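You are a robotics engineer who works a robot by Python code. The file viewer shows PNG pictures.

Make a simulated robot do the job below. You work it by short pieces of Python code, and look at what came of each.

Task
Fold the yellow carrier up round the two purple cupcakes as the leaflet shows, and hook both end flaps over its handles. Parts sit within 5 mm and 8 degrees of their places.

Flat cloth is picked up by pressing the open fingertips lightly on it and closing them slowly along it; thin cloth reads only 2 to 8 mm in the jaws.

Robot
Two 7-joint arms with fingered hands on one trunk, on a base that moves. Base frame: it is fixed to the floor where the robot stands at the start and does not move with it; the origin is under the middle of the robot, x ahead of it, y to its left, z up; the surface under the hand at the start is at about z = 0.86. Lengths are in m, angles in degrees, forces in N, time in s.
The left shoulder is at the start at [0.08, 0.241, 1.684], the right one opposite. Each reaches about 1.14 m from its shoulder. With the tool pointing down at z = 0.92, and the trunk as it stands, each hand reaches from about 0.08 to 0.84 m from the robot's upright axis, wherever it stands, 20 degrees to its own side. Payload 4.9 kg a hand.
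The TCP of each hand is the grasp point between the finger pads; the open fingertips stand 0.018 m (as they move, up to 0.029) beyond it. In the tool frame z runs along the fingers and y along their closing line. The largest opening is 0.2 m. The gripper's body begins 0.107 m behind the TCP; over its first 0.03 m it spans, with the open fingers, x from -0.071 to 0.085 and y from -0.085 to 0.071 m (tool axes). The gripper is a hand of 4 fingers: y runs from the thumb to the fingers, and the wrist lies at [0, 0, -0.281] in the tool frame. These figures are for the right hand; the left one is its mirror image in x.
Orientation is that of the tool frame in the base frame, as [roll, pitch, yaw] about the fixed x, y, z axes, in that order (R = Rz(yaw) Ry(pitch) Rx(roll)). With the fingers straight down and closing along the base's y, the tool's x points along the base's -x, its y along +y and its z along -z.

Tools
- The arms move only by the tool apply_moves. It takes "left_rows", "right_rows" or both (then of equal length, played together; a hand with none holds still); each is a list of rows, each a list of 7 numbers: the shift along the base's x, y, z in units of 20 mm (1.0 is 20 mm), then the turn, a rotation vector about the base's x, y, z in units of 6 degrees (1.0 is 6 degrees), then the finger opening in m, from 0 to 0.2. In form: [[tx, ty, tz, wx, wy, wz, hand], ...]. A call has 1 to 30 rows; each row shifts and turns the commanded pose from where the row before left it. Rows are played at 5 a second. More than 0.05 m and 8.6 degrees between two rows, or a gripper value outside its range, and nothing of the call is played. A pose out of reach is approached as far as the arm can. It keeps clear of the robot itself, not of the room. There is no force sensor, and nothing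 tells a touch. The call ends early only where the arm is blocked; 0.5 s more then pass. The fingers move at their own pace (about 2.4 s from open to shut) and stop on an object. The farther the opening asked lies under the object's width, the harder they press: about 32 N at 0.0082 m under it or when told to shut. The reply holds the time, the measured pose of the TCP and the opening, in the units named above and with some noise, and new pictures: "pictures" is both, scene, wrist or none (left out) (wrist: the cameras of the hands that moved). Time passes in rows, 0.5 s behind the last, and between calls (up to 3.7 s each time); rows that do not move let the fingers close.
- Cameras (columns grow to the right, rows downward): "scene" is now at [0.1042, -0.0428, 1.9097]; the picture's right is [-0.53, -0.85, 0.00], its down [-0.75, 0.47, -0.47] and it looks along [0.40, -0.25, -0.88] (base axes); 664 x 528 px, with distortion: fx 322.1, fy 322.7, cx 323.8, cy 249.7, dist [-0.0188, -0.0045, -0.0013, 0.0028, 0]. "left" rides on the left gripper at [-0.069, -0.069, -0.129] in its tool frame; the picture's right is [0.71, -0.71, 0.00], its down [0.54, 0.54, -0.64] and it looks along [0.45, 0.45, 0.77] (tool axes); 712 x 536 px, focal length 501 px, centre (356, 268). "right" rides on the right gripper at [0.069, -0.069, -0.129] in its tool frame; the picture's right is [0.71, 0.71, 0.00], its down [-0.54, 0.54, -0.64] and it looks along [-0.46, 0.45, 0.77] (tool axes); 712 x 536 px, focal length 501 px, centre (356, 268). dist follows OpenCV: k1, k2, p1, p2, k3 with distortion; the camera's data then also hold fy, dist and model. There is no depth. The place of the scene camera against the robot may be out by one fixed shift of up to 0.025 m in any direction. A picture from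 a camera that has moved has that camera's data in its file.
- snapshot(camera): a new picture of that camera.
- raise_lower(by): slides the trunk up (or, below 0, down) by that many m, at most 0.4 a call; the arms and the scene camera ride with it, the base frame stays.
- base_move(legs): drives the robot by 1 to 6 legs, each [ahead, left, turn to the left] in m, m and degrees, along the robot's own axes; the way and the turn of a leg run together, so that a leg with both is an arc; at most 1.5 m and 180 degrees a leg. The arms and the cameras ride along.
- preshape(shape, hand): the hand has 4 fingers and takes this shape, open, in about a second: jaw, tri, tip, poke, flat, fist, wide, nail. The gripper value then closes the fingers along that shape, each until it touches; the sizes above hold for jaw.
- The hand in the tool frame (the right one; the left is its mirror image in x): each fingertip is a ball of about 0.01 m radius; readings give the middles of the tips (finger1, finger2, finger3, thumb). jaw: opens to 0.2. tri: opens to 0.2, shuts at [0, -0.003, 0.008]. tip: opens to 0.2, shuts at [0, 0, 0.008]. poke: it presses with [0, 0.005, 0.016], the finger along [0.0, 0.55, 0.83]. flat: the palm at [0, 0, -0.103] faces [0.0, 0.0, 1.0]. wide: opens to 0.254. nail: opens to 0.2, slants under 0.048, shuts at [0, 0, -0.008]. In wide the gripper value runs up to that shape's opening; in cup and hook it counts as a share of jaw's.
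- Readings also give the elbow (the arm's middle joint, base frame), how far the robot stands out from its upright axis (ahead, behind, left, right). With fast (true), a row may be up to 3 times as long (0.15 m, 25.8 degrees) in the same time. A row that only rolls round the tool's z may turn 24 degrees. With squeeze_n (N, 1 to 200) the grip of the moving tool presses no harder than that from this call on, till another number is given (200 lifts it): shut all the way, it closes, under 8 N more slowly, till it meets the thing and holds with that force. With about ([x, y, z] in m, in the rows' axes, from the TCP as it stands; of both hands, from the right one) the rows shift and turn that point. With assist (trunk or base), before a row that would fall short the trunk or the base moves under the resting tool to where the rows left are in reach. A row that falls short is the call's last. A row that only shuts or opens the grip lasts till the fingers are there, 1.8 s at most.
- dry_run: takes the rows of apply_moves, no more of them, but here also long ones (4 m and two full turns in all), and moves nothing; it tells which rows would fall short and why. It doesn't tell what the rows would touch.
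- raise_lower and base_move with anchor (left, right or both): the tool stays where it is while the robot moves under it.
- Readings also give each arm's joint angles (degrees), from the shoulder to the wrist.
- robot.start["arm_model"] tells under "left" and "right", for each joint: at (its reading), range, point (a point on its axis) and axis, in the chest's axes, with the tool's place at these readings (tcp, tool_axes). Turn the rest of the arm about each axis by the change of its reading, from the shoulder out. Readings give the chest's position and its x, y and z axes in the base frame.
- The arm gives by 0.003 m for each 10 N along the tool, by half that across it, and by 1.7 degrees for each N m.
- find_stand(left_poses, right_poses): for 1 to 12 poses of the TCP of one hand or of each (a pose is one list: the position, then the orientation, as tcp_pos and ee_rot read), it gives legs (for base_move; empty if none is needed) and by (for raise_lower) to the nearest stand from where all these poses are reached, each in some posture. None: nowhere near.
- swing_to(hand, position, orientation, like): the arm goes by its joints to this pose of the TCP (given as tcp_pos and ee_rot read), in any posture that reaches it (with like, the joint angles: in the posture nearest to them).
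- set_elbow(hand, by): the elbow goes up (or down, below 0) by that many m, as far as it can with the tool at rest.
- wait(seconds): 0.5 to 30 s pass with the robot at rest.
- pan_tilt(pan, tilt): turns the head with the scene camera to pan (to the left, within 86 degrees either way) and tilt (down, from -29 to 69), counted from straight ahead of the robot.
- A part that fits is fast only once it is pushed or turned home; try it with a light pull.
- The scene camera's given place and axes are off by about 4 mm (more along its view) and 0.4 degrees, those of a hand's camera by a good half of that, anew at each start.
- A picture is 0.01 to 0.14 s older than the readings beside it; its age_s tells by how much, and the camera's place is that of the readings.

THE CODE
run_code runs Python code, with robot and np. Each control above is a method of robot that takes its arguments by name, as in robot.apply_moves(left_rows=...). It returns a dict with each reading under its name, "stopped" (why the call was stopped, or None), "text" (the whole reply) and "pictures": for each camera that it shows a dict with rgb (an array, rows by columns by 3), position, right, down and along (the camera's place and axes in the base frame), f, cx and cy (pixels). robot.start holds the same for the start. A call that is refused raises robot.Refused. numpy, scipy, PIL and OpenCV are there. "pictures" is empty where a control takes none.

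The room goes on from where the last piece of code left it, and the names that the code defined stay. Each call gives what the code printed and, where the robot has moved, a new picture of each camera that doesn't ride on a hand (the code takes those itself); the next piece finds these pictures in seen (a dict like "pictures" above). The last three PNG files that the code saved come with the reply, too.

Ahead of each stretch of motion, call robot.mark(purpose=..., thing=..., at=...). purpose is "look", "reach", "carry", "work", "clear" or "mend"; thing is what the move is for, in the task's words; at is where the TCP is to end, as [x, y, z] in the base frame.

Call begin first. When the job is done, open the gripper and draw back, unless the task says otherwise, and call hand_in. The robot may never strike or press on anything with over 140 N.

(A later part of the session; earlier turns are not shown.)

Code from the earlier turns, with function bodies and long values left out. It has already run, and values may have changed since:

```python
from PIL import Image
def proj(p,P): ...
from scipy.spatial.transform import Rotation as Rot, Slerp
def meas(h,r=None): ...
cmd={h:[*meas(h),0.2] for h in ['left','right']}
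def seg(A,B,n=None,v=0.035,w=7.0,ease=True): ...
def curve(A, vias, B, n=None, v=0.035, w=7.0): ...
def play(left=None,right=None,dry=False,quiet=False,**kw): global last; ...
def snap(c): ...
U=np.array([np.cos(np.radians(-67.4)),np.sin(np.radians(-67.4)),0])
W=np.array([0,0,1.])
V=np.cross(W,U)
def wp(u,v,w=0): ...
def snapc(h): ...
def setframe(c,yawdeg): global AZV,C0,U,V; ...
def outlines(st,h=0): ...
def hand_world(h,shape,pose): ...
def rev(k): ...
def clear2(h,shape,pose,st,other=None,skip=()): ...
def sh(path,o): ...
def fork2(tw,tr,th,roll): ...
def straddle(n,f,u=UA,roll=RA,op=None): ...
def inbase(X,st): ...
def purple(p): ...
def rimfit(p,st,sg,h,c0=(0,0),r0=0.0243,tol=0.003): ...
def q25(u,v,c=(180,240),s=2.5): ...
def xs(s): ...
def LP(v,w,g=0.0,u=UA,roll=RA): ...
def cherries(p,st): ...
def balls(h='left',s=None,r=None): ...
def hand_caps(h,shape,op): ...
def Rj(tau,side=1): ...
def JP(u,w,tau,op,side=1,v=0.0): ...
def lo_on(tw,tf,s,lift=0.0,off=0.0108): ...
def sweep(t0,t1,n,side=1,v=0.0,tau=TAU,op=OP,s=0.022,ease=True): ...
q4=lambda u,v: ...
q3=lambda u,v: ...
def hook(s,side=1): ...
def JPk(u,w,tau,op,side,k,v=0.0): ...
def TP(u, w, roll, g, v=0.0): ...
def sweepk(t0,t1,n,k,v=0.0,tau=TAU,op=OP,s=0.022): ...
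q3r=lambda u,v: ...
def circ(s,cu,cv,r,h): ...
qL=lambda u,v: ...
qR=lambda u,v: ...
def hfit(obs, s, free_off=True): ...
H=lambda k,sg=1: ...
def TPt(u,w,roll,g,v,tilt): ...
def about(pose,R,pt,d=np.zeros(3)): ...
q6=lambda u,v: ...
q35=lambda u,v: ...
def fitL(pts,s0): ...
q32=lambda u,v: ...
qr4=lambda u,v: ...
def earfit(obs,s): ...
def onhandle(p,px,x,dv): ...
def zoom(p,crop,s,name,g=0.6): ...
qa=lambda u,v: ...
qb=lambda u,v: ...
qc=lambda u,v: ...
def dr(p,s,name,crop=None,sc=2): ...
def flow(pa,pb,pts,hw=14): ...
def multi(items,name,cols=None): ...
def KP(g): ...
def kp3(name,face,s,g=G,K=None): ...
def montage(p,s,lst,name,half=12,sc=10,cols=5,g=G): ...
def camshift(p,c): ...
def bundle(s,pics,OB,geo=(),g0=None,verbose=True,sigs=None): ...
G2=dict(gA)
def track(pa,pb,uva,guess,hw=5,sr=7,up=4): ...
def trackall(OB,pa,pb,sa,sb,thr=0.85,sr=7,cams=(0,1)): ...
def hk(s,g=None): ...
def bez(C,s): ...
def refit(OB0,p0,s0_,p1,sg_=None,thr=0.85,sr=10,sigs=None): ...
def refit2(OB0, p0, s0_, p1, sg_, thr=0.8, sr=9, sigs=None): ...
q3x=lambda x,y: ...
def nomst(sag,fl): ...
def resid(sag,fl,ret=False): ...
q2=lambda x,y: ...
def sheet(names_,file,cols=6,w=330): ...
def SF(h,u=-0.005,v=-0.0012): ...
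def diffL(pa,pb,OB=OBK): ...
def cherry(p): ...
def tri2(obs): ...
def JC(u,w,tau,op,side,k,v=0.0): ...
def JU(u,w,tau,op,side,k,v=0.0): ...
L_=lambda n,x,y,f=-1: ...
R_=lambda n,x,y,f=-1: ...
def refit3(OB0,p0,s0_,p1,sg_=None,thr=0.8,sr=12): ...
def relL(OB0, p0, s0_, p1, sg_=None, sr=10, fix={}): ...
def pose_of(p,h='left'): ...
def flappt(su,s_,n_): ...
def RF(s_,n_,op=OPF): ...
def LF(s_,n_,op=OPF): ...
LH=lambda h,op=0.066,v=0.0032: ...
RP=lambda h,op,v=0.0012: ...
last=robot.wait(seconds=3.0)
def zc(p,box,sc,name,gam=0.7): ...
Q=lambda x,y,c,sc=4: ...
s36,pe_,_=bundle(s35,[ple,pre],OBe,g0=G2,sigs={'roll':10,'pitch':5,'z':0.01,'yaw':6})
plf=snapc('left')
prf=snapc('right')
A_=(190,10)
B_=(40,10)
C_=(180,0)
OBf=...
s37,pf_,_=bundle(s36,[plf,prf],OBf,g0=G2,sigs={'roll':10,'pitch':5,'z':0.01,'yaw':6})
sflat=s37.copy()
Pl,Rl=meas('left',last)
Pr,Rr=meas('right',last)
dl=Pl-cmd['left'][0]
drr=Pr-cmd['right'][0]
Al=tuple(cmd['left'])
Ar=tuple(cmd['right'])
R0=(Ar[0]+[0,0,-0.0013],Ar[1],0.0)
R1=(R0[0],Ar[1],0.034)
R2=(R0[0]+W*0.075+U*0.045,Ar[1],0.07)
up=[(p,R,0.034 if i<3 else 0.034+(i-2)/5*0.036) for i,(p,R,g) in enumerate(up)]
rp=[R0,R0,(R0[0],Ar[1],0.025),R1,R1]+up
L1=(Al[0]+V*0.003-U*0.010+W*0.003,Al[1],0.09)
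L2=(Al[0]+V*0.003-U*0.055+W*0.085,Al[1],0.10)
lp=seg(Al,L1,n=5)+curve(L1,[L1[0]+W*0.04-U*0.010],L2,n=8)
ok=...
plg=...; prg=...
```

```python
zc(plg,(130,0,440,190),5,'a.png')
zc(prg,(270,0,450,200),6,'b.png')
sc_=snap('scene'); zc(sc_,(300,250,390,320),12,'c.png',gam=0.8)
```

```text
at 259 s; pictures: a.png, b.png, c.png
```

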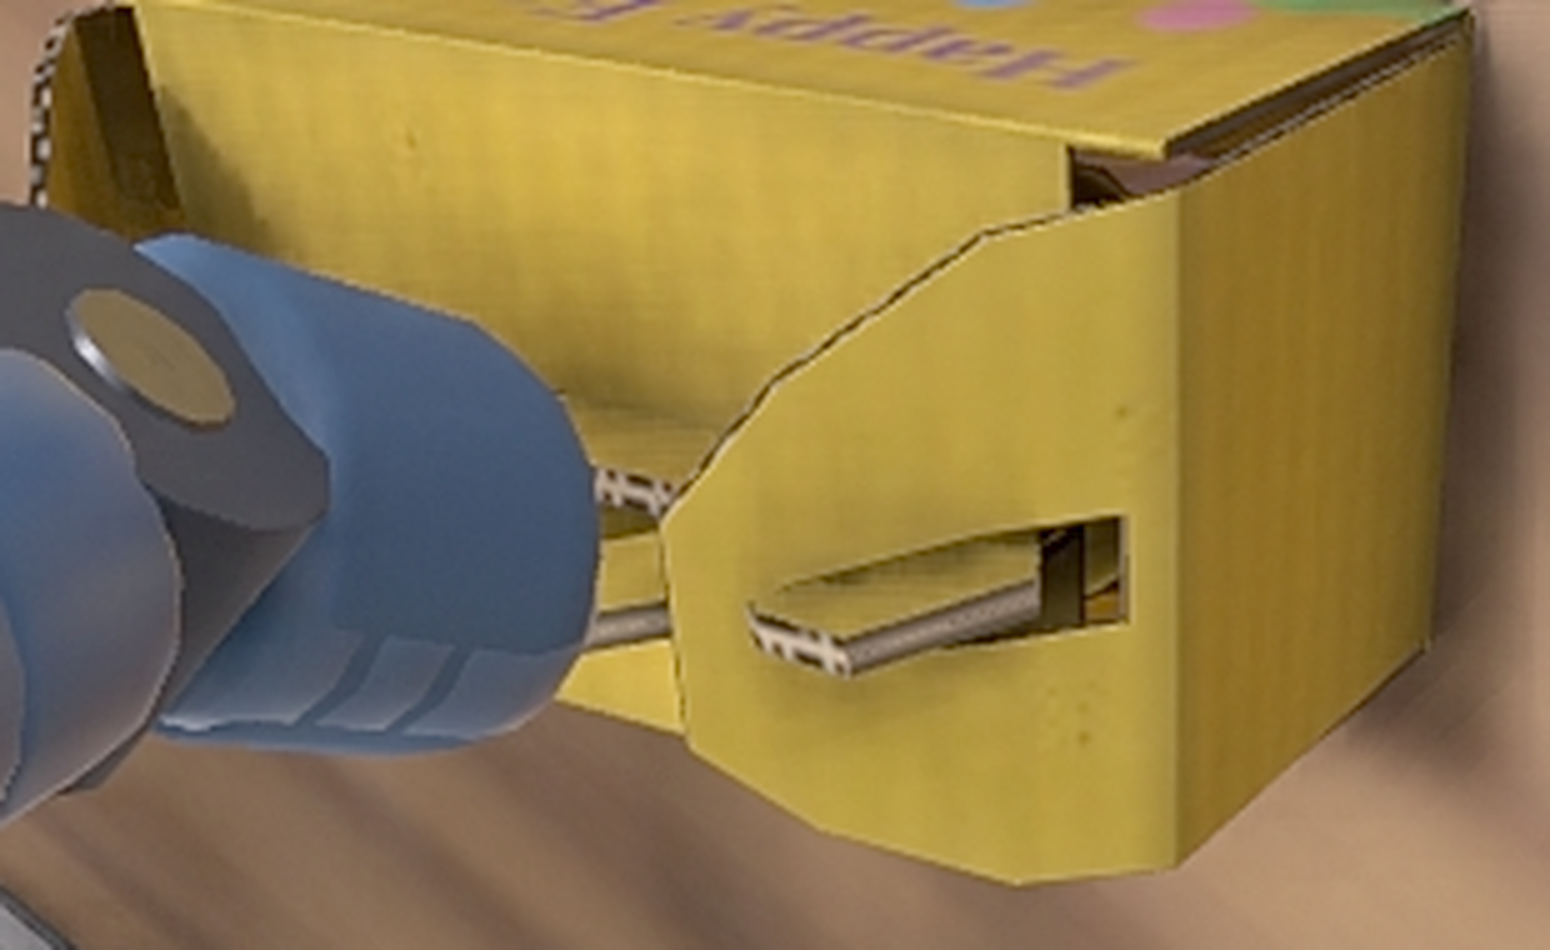

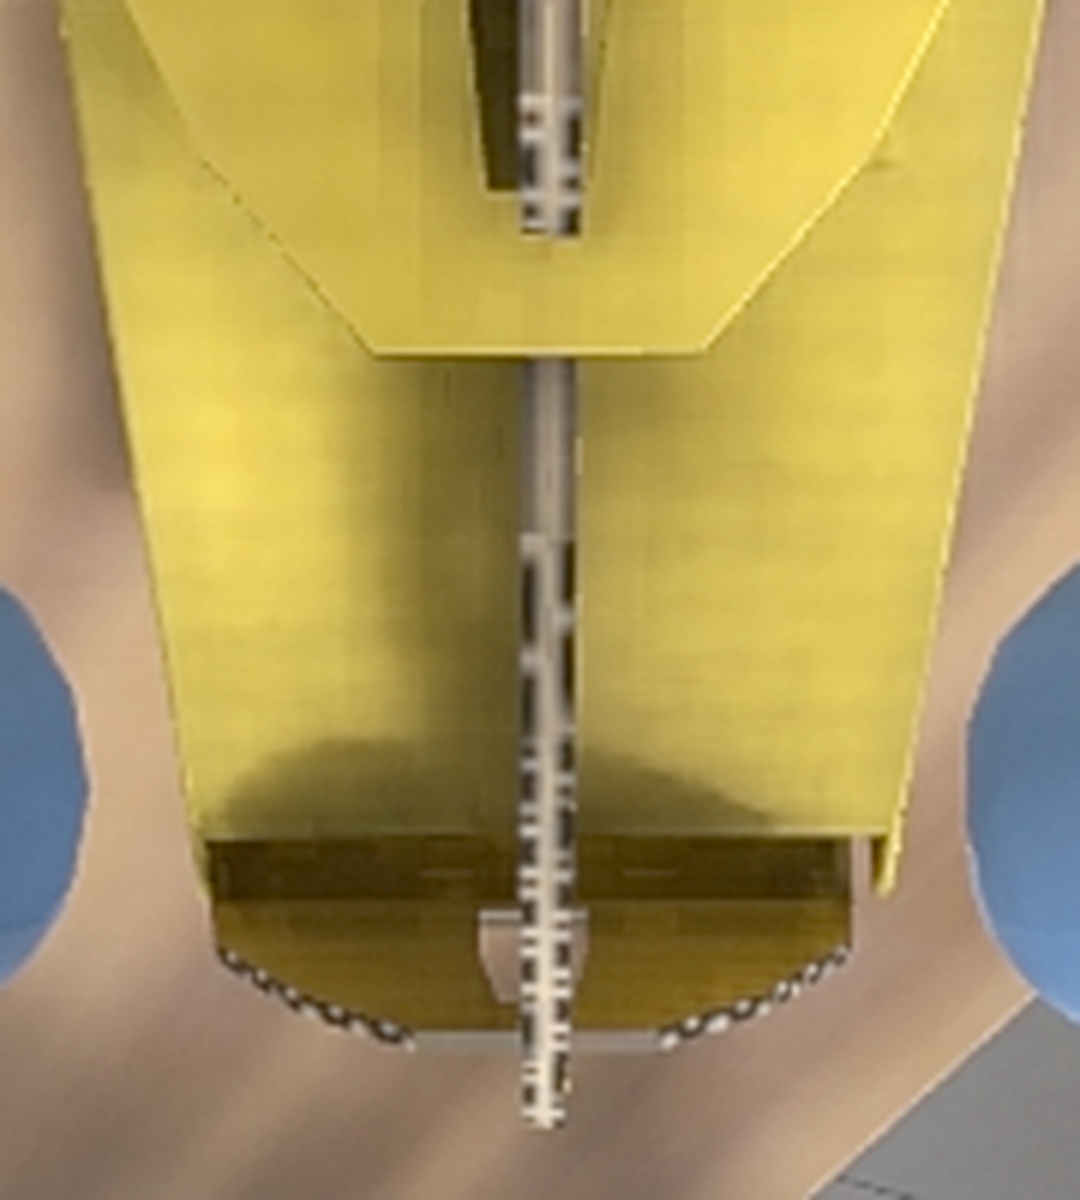

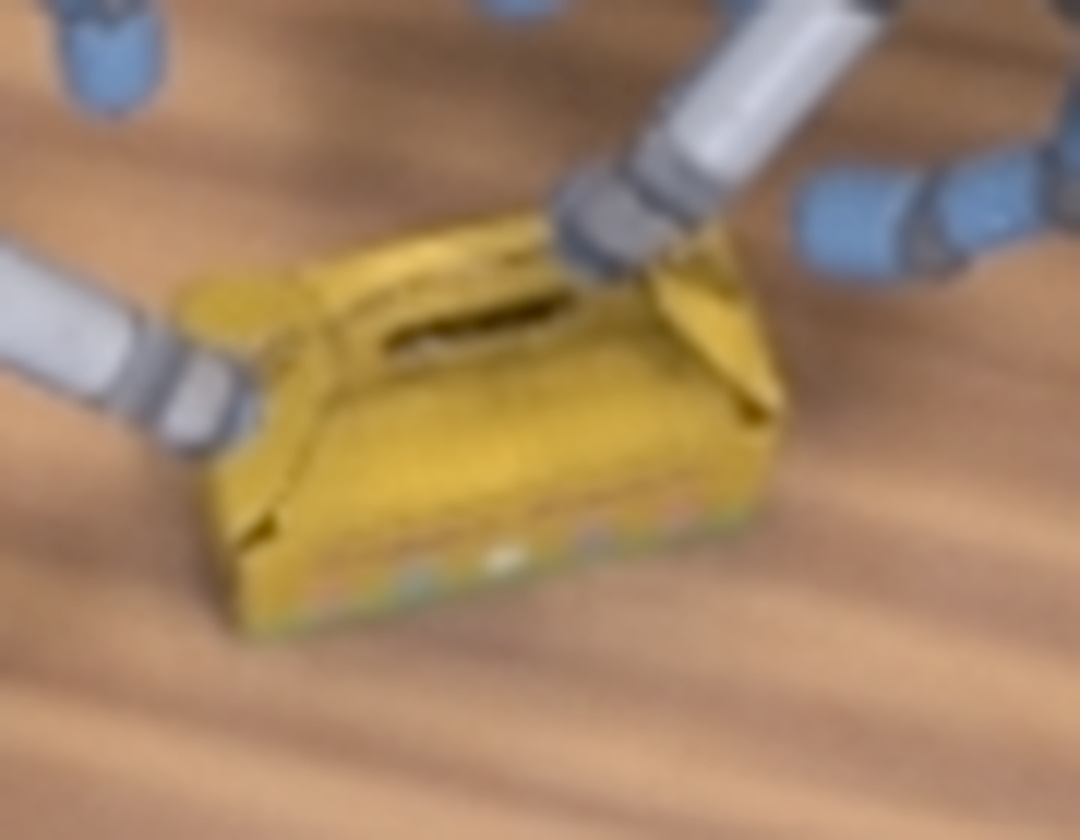

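```python
A_=(130,0);B_=(270,0)
OBg=[(0,n,-1,Q(x,y,A_,5)) for n,x,y in [('w0LN',1470,8),('w1LN',1165,143),('r0LN',1066,143),('f1LN',988,239),('f2LN',780,385),('f3LN',664,524),('f3LF',690,748),('f2LF',822,830),('f1LF',1018,884),('b1LN',1180,193),('b1LF',1178,865),('s1LN',1127,515),('s1LF',1127,622),('e1LN',1036,577),('e2LN',842,640),('e3LN',748,605),('r0RN',137,3)]]
OBg+=[(1,n,-1,Q(x,y,B_,6)) for n,x,y in [('f3RF',374,356),('f3RN',706,354),('f2RF',200,160),('f2RN',875,158),('s3RF',487,191),('e3RF',523,236),('e3RN',581,238),('e2RF',521,92),('e2RN',582,95),('h1RF',522,533),('h1RN',578,535),('w1LN',893,893),('w1LF',203,897),('r0LF',198,838),('r0LN',898,835),('e3LF',523,1122),('e3LN',563,1124),('f3LF',410,1050),('f3LN',665,1049)]]
s38,pg_,_=bundle(sflat,[plg,prg],OBg,g0=G2,sigs={'roll':1,'pitch':1,'z':0.002,'yaw':3})
hk(s38)
dr(pg_[0],s38,'a.png',crop=(110,0,450,200),sc=4); dr(pg_[1],s38,'b.png',crop=(260,0,460,200),sc=5)
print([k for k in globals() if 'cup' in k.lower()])
```

```text
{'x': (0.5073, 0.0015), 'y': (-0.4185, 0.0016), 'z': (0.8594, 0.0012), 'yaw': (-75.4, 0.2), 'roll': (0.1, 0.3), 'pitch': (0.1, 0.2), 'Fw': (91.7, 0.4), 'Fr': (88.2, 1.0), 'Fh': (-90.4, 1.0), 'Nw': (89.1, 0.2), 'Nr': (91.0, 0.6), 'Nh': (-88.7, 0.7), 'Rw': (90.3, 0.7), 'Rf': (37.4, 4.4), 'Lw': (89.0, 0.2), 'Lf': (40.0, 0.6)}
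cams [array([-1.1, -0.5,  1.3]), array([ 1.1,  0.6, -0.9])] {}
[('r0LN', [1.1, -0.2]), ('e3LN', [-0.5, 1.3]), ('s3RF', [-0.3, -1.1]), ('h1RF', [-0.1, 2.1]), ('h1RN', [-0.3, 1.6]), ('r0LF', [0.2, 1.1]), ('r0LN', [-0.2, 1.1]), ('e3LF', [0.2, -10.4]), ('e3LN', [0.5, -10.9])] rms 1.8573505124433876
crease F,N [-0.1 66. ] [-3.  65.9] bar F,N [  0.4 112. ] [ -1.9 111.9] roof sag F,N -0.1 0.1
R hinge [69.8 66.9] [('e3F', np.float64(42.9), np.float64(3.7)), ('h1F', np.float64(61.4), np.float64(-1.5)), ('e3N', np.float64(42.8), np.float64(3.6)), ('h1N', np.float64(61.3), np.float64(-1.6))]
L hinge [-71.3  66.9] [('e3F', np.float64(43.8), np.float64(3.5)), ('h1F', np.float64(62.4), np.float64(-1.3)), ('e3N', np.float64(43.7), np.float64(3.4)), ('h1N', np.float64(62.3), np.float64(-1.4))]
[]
at 259 s; pictures: a.png, b.png
```

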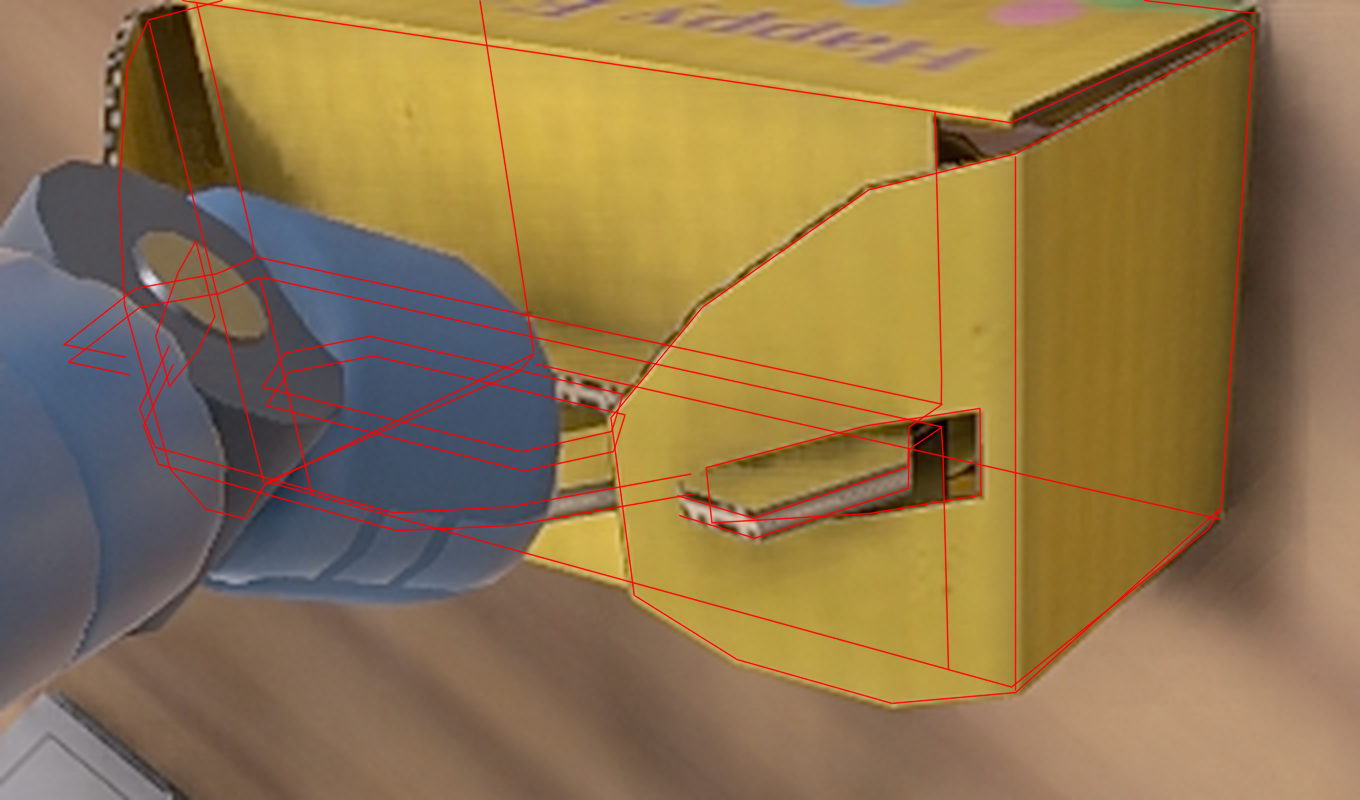

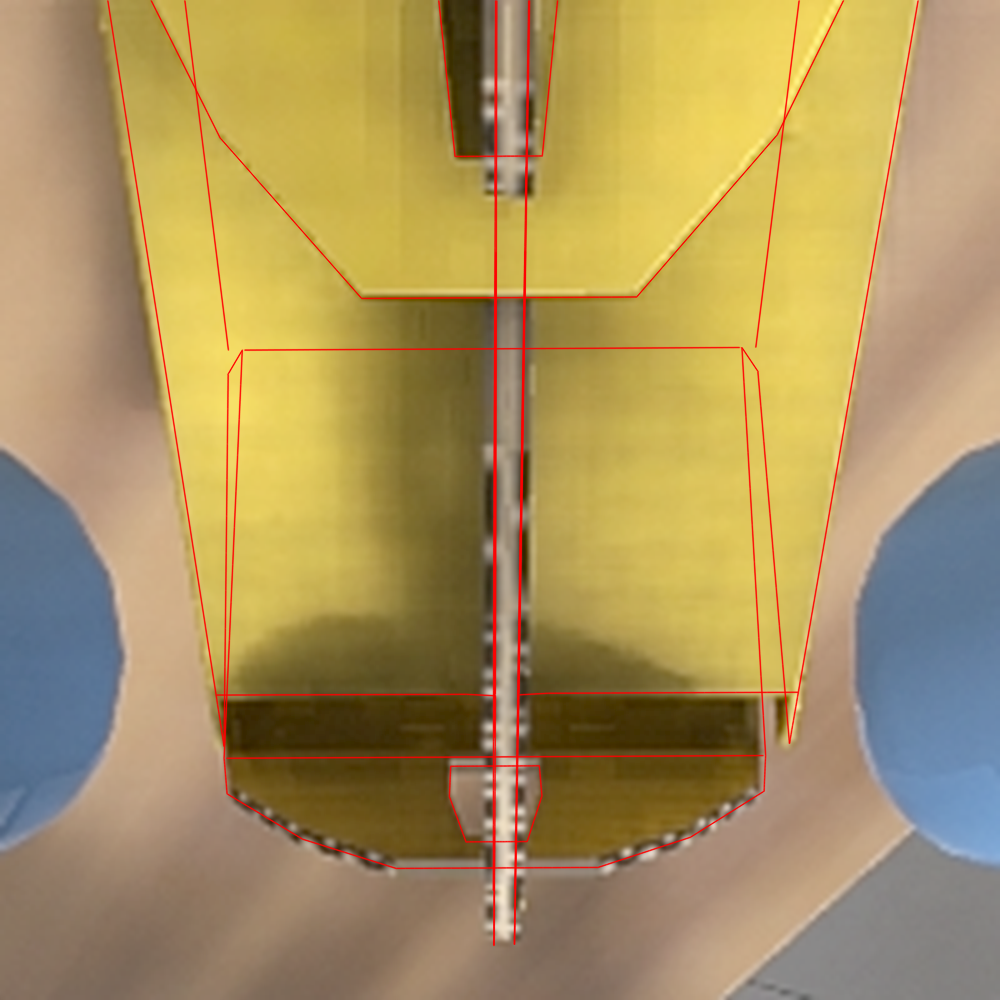

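```python
OBg2=[(i,({'e3LF':'e2LF','e3LN':'e2LN'}.get(n,n) if i==1 else n),f,uv) for i,n,f,uv in OBg]
s38,pg_,_=bundle(sflat,[plg,prg],OBg2,g0=G2,sigs={'roll':1,'pitch':1,'z':0.002,'yaw':3})
hk(s38)
import cv2
def ring(s,u,v,r,z):
    a=np.linspace(0,2*np.pi,200); X=np.c_[u+r*np.cos(a),v+r*np.sin(a),np.full(200,z)]
    R=Rot.from_euler('ZXY',s[3:6],degrees=True).as_matrix(); return X@R.T+s[:3]
ims=[];ims2=[]
for p,s,c in ((pe_[0],s36,(335,80)),(pf_[0],s37,(345,105)),(pg_[0],s38,(330,5))):
    box=(c[0],c[1],c[0]+60,c[1]+50); sc=8
    im=Image.fromarray(p['rgb']).crop(box).resize((480,400),Image.LANCZOS); a=np.ascontiguousarray((255*(np.array(im)/255.)**0.45).astype(np.uint8)); ims2.append(a.copy())
    for r,z,col in ((0.024,0.028,(255,0,0)),(0.018,0.0,(0,0,255))):
        uv=(proj(p,ring(s,-0.031,0,r,z))-np.array(c)+0.5)*sc-0.5
        cv2.polylines(a,[np.round(uv*16).astype(np.int32)],False,col,1,cv2.LINE_AA,4)
    ims.append(a)
Image.fromarray(np.vstack([np.hstack(ims2),np.hstack(ims)])).save('a.png')
import glob,os
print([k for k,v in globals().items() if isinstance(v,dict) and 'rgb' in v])
```

```text
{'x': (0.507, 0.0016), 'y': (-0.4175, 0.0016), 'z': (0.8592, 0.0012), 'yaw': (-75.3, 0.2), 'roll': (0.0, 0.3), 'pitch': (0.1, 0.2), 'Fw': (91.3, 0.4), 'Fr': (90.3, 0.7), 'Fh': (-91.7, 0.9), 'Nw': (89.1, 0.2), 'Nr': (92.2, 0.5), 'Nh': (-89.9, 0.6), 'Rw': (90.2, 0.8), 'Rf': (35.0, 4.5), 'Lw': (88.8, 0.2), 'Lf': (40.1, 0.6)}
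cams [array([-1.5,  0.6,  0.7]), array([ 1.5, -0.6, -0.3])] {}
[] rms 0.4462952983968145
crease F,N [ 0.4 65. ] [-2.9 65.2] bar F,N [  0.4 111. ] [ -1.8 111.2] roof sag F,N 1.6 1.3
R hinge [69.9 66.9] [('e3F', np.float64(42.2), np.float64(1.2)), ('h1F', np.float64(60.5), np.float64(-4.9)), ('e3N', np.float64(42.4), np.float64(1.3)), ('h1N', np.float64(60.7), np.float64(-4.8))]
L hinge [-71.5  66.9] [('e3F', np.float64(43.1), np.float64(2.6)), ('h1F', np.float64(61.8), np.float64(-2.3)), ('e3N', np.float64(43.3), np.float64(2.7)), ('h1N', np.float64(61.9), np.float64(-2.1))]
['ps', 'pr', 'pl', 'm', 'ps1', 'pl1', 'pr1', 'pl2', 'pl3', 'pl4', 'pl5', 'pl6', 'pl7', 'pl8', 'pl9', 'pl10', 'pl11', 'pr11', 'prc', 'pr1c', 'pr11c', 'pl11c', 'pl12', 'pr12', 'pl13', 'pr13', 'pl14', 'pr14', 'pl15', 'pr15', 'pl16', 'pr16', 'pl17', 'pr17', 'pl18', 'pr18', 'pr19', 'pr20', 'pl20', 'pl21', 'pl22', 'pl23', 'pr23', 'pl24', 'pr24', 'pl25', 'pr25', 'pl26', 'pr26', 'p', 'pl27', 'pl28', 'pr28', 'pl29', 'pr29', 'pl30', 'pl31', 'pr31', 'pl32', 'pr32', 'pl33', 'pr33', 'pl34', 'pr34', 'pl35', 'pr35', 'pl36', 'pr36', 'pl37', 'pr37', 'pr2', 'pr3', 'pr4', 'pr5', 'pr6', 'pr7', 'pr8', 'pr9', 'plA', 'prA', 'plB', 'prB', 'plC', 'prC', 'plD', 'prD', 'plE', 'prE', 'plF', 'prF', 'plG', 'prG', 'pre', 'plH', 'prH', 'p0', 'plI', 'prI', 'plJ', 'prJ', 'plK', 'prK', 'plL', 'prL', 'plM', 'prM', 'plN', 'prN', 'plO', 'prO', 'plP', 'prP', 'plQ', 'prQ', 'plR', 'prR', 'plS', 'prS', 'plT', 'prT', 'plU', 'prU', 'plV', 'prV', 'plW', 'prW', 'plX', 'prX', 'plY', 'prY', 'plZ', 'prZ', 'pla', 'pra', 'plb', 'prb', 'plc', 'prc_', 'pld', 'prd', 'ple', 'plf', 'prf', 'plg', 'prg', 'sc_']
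at 259 s; pictures: a.png
```

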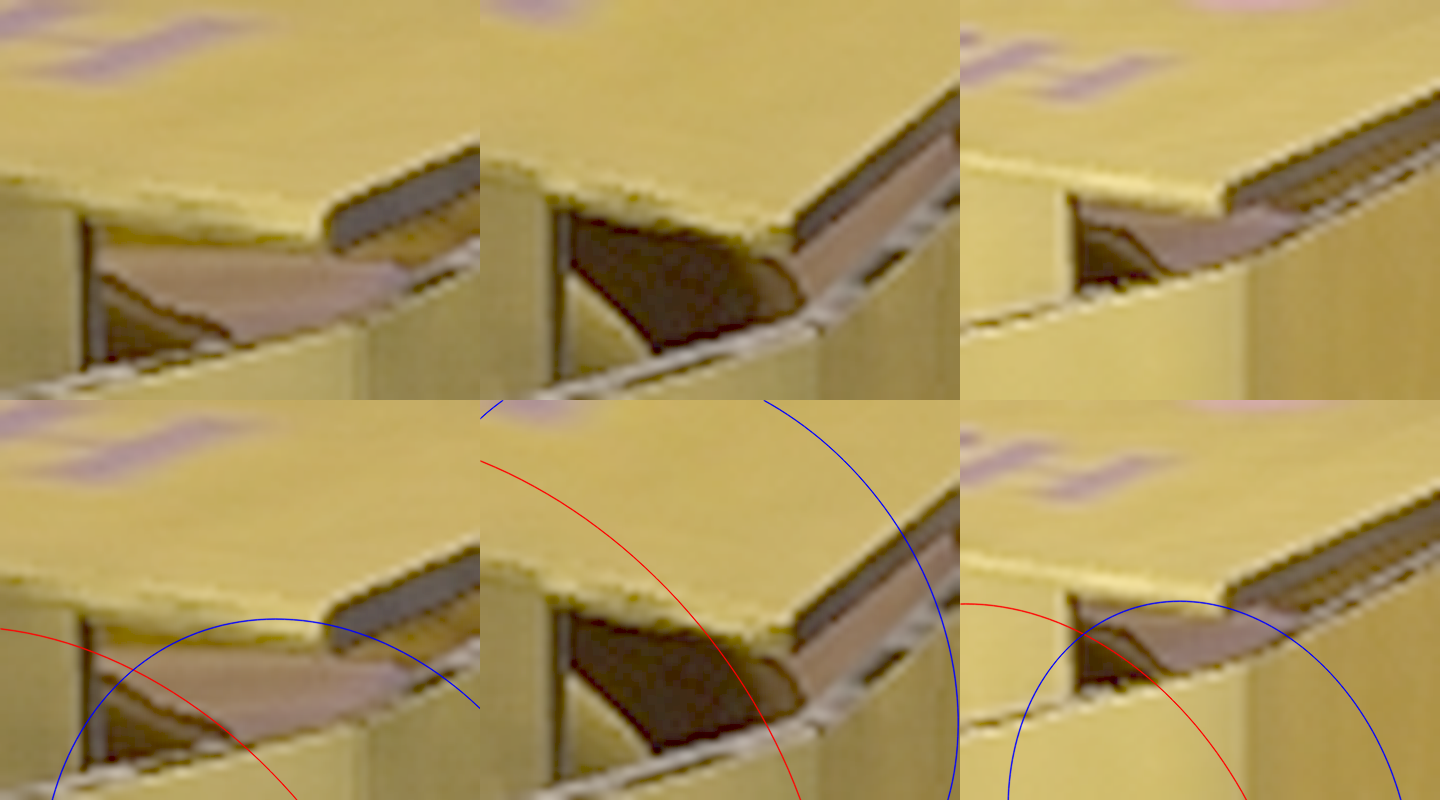

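```python
setframe((s38[0],s38[1],0.8592),s38[3])
Pr,Rr=meas('right',last); Pl,Rl=meas('left',last)
print('cam R',inbase(np.array(prg['position'])[None],s38)*1000,'cam L',inbase(np.array(plg['position'])[None],s38)*1000, 'tcp',inbase(Pr[None],s38)*1000)
gap=wp(0.066,-0.031,0.066); rim=wp(0.048,-0.017,0.028)
d=(gap-rim)/np.linalg.norm(gap-rim)
off=Rr.T@(np.array(prg['position'])-Pr); ax=Rr.T@np.array([prg['right'],prg['down'],prg['along']]).T
res=[]
for hcam in (0.33,0.36):
  Cc=gap+d*(hcam-0.066)/d[2]
  for tilt in (10,15,20,26):
    for yw in (0,-10,-20,-30):
        R=Rot.from_rotvec(W*np.radians(yw)).as_matrix()@Rot.from_rotvec(V*np.radians(-tilt)).as_matrix()@Rr
        P=Cc-R@off; A=R@ax; q=A.T@(gap-Cc); uv=np.array([356,268])+501*q[:2]/q[2]
        X,rad,idn=hand_world('right','jaw',(P,R,0.1)); t=(X-Cc)@(-d); m=t>0.03
        occ=(np.linalg.norm(X-Cc+t[:,None]*d,axis=1)-rad)[m].min()
        print(hcam,tilt,yw,uv.round(),round(occ*1000),(inbase(P[None],s38)*1000).round()[0],R[:,2].round(2))
```

```text
cam R [[189.3761  -0.1987 265.3409]] cam L [[-190.4916  -97.4641  275.9462]] tcp [[ 47.2185   1.8665 193.2253]]
0.33 10 0 [161. -29.] 17 [  63. -126.  235.] [-0.07  0.27 -0.96]
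0.33 10 -10 [215.   1.] 16 [  65. -104.  235.] [-0.02  0.28 -0.96]
0.33 10 -20 [266.  20.] 19 [ 71. -83. 235.] [ 0.02  0.28 -0.96]
0.33 10 -30 [316.  31.] 28 [ 81. -63. 235.] [ 0.07  0.27 -0.96]
0.33 15 0 [170.  27.] 7 [  72. -126.  224.] [-0.05  0.19 -0.98]
0.33 15 -10 [221.  55.] 4 [  74. -105.  224.] [-0.02  0.19 -0.98]
0.33 15 -20 [270.  72.] 12 [ 80. -86. 224.] [ 0.02  0.19 -0.98]
0.33 15 -30 [318.  82.] 24 [ 89. -67. 224.] [ 0.05  0.19 -0.98]
0.33 20 0 [177.  79.] -5 [  82. -126.  214.] [-0.03  0.1  -0.99]
0.33 20 -10 [225. 104.] -2 [  84. -107.  214.] [-0.01  0.11 -0.99]
0.33 20 -20 [272. 121.] 11 [ 89. -89. 214.] [ 0.01  0.11 -0.99]
0.33 20 -30 [319. 130.] 24 [ 97. -72. 214.] [ 0.03  0.1  -0.99]
0.33 26 0 [184. 137.] -1 [  94. -126.  203.] [-0.  0. -1.]
0.33 26 -10 [229. 161.] 7 [  96. -109.  203.] [-0.  0. -1.]
0.33 26 -20 [275. 177.] 19 [101. -93. 203.] [-0.  0. -1.]
0.33 26 -30 [320. 185.] 31 [108. -78. 203.] [-0.  0. -1.]
0.36 10 0 [161. -29.] 17 [  77. -137.  265.] [-0.07  0.27 -0.96]
0.36 10 -10 [215.   1.] 16 [  80. -115.  265.] [-0.02  0.28 -0.96]
0.36 10 -20 [266.  20.] 19 [ 86. -94. 265.] [ 0.02  0.28 -0.96]
0.36 10 -30 [316.  31.] 28 [ 95. -74. 265.] [ 0.07  0.27 -0.96]
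0.36 15 0 [170.  27.] 7 [  86. -137.  254.] [-0.05  0.19 -0.98]
0.36 15 -10 [221.  55.] 4 [  88. -116.  254.] [-0.02  0.19 -0.98]
0.36 15 -20 [270.  72.] 12 [ 94. -97. 254.] [ 0.02  0.19 -0.98]
0.36 15 -30 [318.  82.] 24 [103. -78. 254.] [ 0.05  0.19 -0.98]
0.36 20 0 [177.  79.] -5 [  96. -137.  244.] [-0.03  0.1  -0.99]
0.36 20 -10 [225. 104.] -2 [  98. -118.  244.] [-0.01  0.11 -0.99]
0.36 20 -20 [272. 121.] 11 [ 103. -100.  244.] [ 0.01  0.11 -0.99]
0.36 20 -30 [319. 130.] 24 [111. -83. 244.] [ 0.03  0.1  -0.99]
0.36 26 0 [184. 137.] -1 [ 109. -137.  233.] [-0.  0. -1.]
0.36 26 -10 [229. 161.] 7 [ 110. -120.  233.] [-0.  0. -1.]
0.36 26 -20 [275. 177.] 19 [ 115. -104.  233.] [-0.  0. -1.]
0.36 26 -30 [320. 185.] 31 [122. -89. 233.] [-0.  0. -1.]
at 259 s; pictures: none, as the robot has not moved
```

```python
Cc=gap+d*(0.36-0.066)/d[2]
R=Rot.from_rotvec(W*np.radians(-20)).as_matrix()@Rot.from_rotvec(V*np.radians(-15)).as_matrix()@cmd['right'][1]
Br=(Cc-R@off,R,0.11)
Bl=(cmd['left'][0]-U*0.03-V*0.08+W*0.08,cmd['left'][1],0.11)
rp=seg(tuple(cmd['right']),Br,n=7); lp=seg(tuple(cmd['left']),Bl,n=7)
for a,b in zip(lp,rp): print(clear2('left','jaw',a,s38,('right','jaw',b)),clear2('right','jaw',b,s38))
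r=play(left=lp,right=rp,dry=True)
```

```text
{'card': (83, 13, 'Lflap'), 'cup': 134, 'leaf': 299, 'table': (132, 23), 'hand': (80, 1, 11)} {'card': (73, 33, 'Rflap'), 'cup': 126, 'leaf': 222, 'table': (169, 33)}
{'card': (91, 13, 'Fhandle'), 'cup': 144, 'leaf': 314, 'table': (144, 23), 'hand': (85, 1, 11)} {'card': (83, 33, 'Fhandle'), 'cup': 136, 'leaf': 236, 'table': (178, 33)}
{'card': (103, 13, 'Fhandle'), 'cup': 157, 'leaf': 332, 'table': (156, 23), 'hand': (91, 1, 11)} {'card': (93, 23, 'Nhandle'), 'cup': 151, 'leaf': 253, 'table': (188, 33)}
{'card': (117, 13, 'Nhandle'), 'cup': 171, 'leaf': 351, 'table': (170, 23), 'hand': (98, 1, 11)} {'card': (104, 23, 'Nhandle'), 'cup': 168, 'leaf': 270, 'table': (199, 33)}
{'card': (131, 13, 'Nhandle'), 'cup': 185, 'leaf': 369, 'table': (183, 23), 'hand': (104, 1, 11)} {'card': (115, 23, 'Nhandle'), 'cup': 179, 'leaf': 285, 'table': (210, 33)}
{'card': (144, 13, 'Nhandle'), 'cup': 199, 'leaf': 384, 'table': (194, 23), 'hand': (110, 1, 11)} {'card': (126, 23, 'Nhandle'), 'cup': 188, 'leaf': 299, 'table': (219, 33)}
{'card': (154, 13, 'Nhandle'), 'cup': 209, 'leaf': 396, 'table': (202, 23), 'hand': (114, 2, 11)} {'card': (135, 23, 'Nhandle'), 'cup': 196, 'leaf': 310, 'table': (227, 3)}
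every row is in reach
left fingertips at the last pose, as now bent (base frame): [[0.363, -0.339, 1.116], [0.443, -0.319, 1.116], [0.426, -0.248, 1.075], [0.345, -0.269, 1.075]]
right fingertips at the last pose, as now bent (base frame): [[0.403, -0.559, 1.099], [0.409, -0.498, 1.111], [0.471, -0.504, 1.111], [0.465, -0.565, 1.099]]
at 259 s; pictures: scene
```

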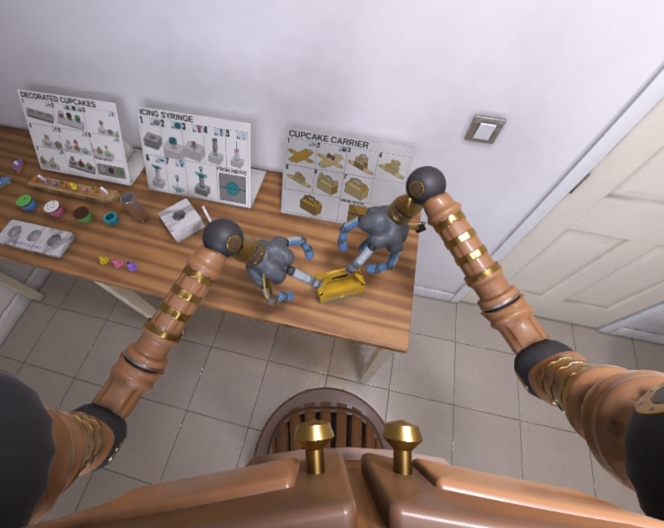

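```python
robot.mark(purpose="clear",thing="yellow carrier: draw both hands back",at=[float(x) for x in Br[0]])
play(left=lp,right=rp)
plh=snapc('left'); prh=snapc('right')
Image.fromarray(np.hstack([plh['rgb'],prh['rgb']])).save('a.png')
zc(prh,(230,20,480,270),5,'b.png')
uv=proj(prh,gap[None])[0]; c=np.round(uv).astype(int)-[25,22]
im=Image.fromarray(prh['rgb']).crop((c[0],c[1],c[0]+50,c[1]+44)).resize((700,616),Image.LANCZOS); a=np.ascontiguousarray((255*(np.array(im)/255.)**0.45).astype(np.uint8)); a0=a.copy()
for r_,z,col in ((0.024,0.028,(255,0,0)),(0.018,0.0,(0,0,255))):
    q=(proj(prh,ring(s38,0.031,0,r_,z))-c+0.5)*14-0.5
    cv2.polylines(a,[np.round(q*16).astype(np.int32)],False,col,1,cv2.LINE_AA,4)
for o in outlines(s38):
    q=(proj(prh,o)-c+0.5)*14-0.5
    cv2.polylines(a,[np.round(q*16).astype(np.int32)],False,(0,160,0),1,cv2.LINE_AA,4)
Image.fromarray(np.hstack([a0,a])).save('c.png')
```

```text
left tcp [ 0.3945 -0.2901  1.1024] err mm [0.7 1.3 1. ] rot err [-0.   0.1  0.1] grip 0.1093 q [-76.3, -32.9, 52.7, 136.1, 44.8, -87.1, 11.9]
right tcp [ 0.4378 -0.5327  1.1127] err mm [-0.3  0.8  0.1] rot err [ 0.2  0.2 -0.1] grip 0.1089 q [74.7, 43.4, -106.2, 131.1, 49.8, -99.6, -72.6]
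at 261 s; pictures: scene, a.png, b.png, c.png
```

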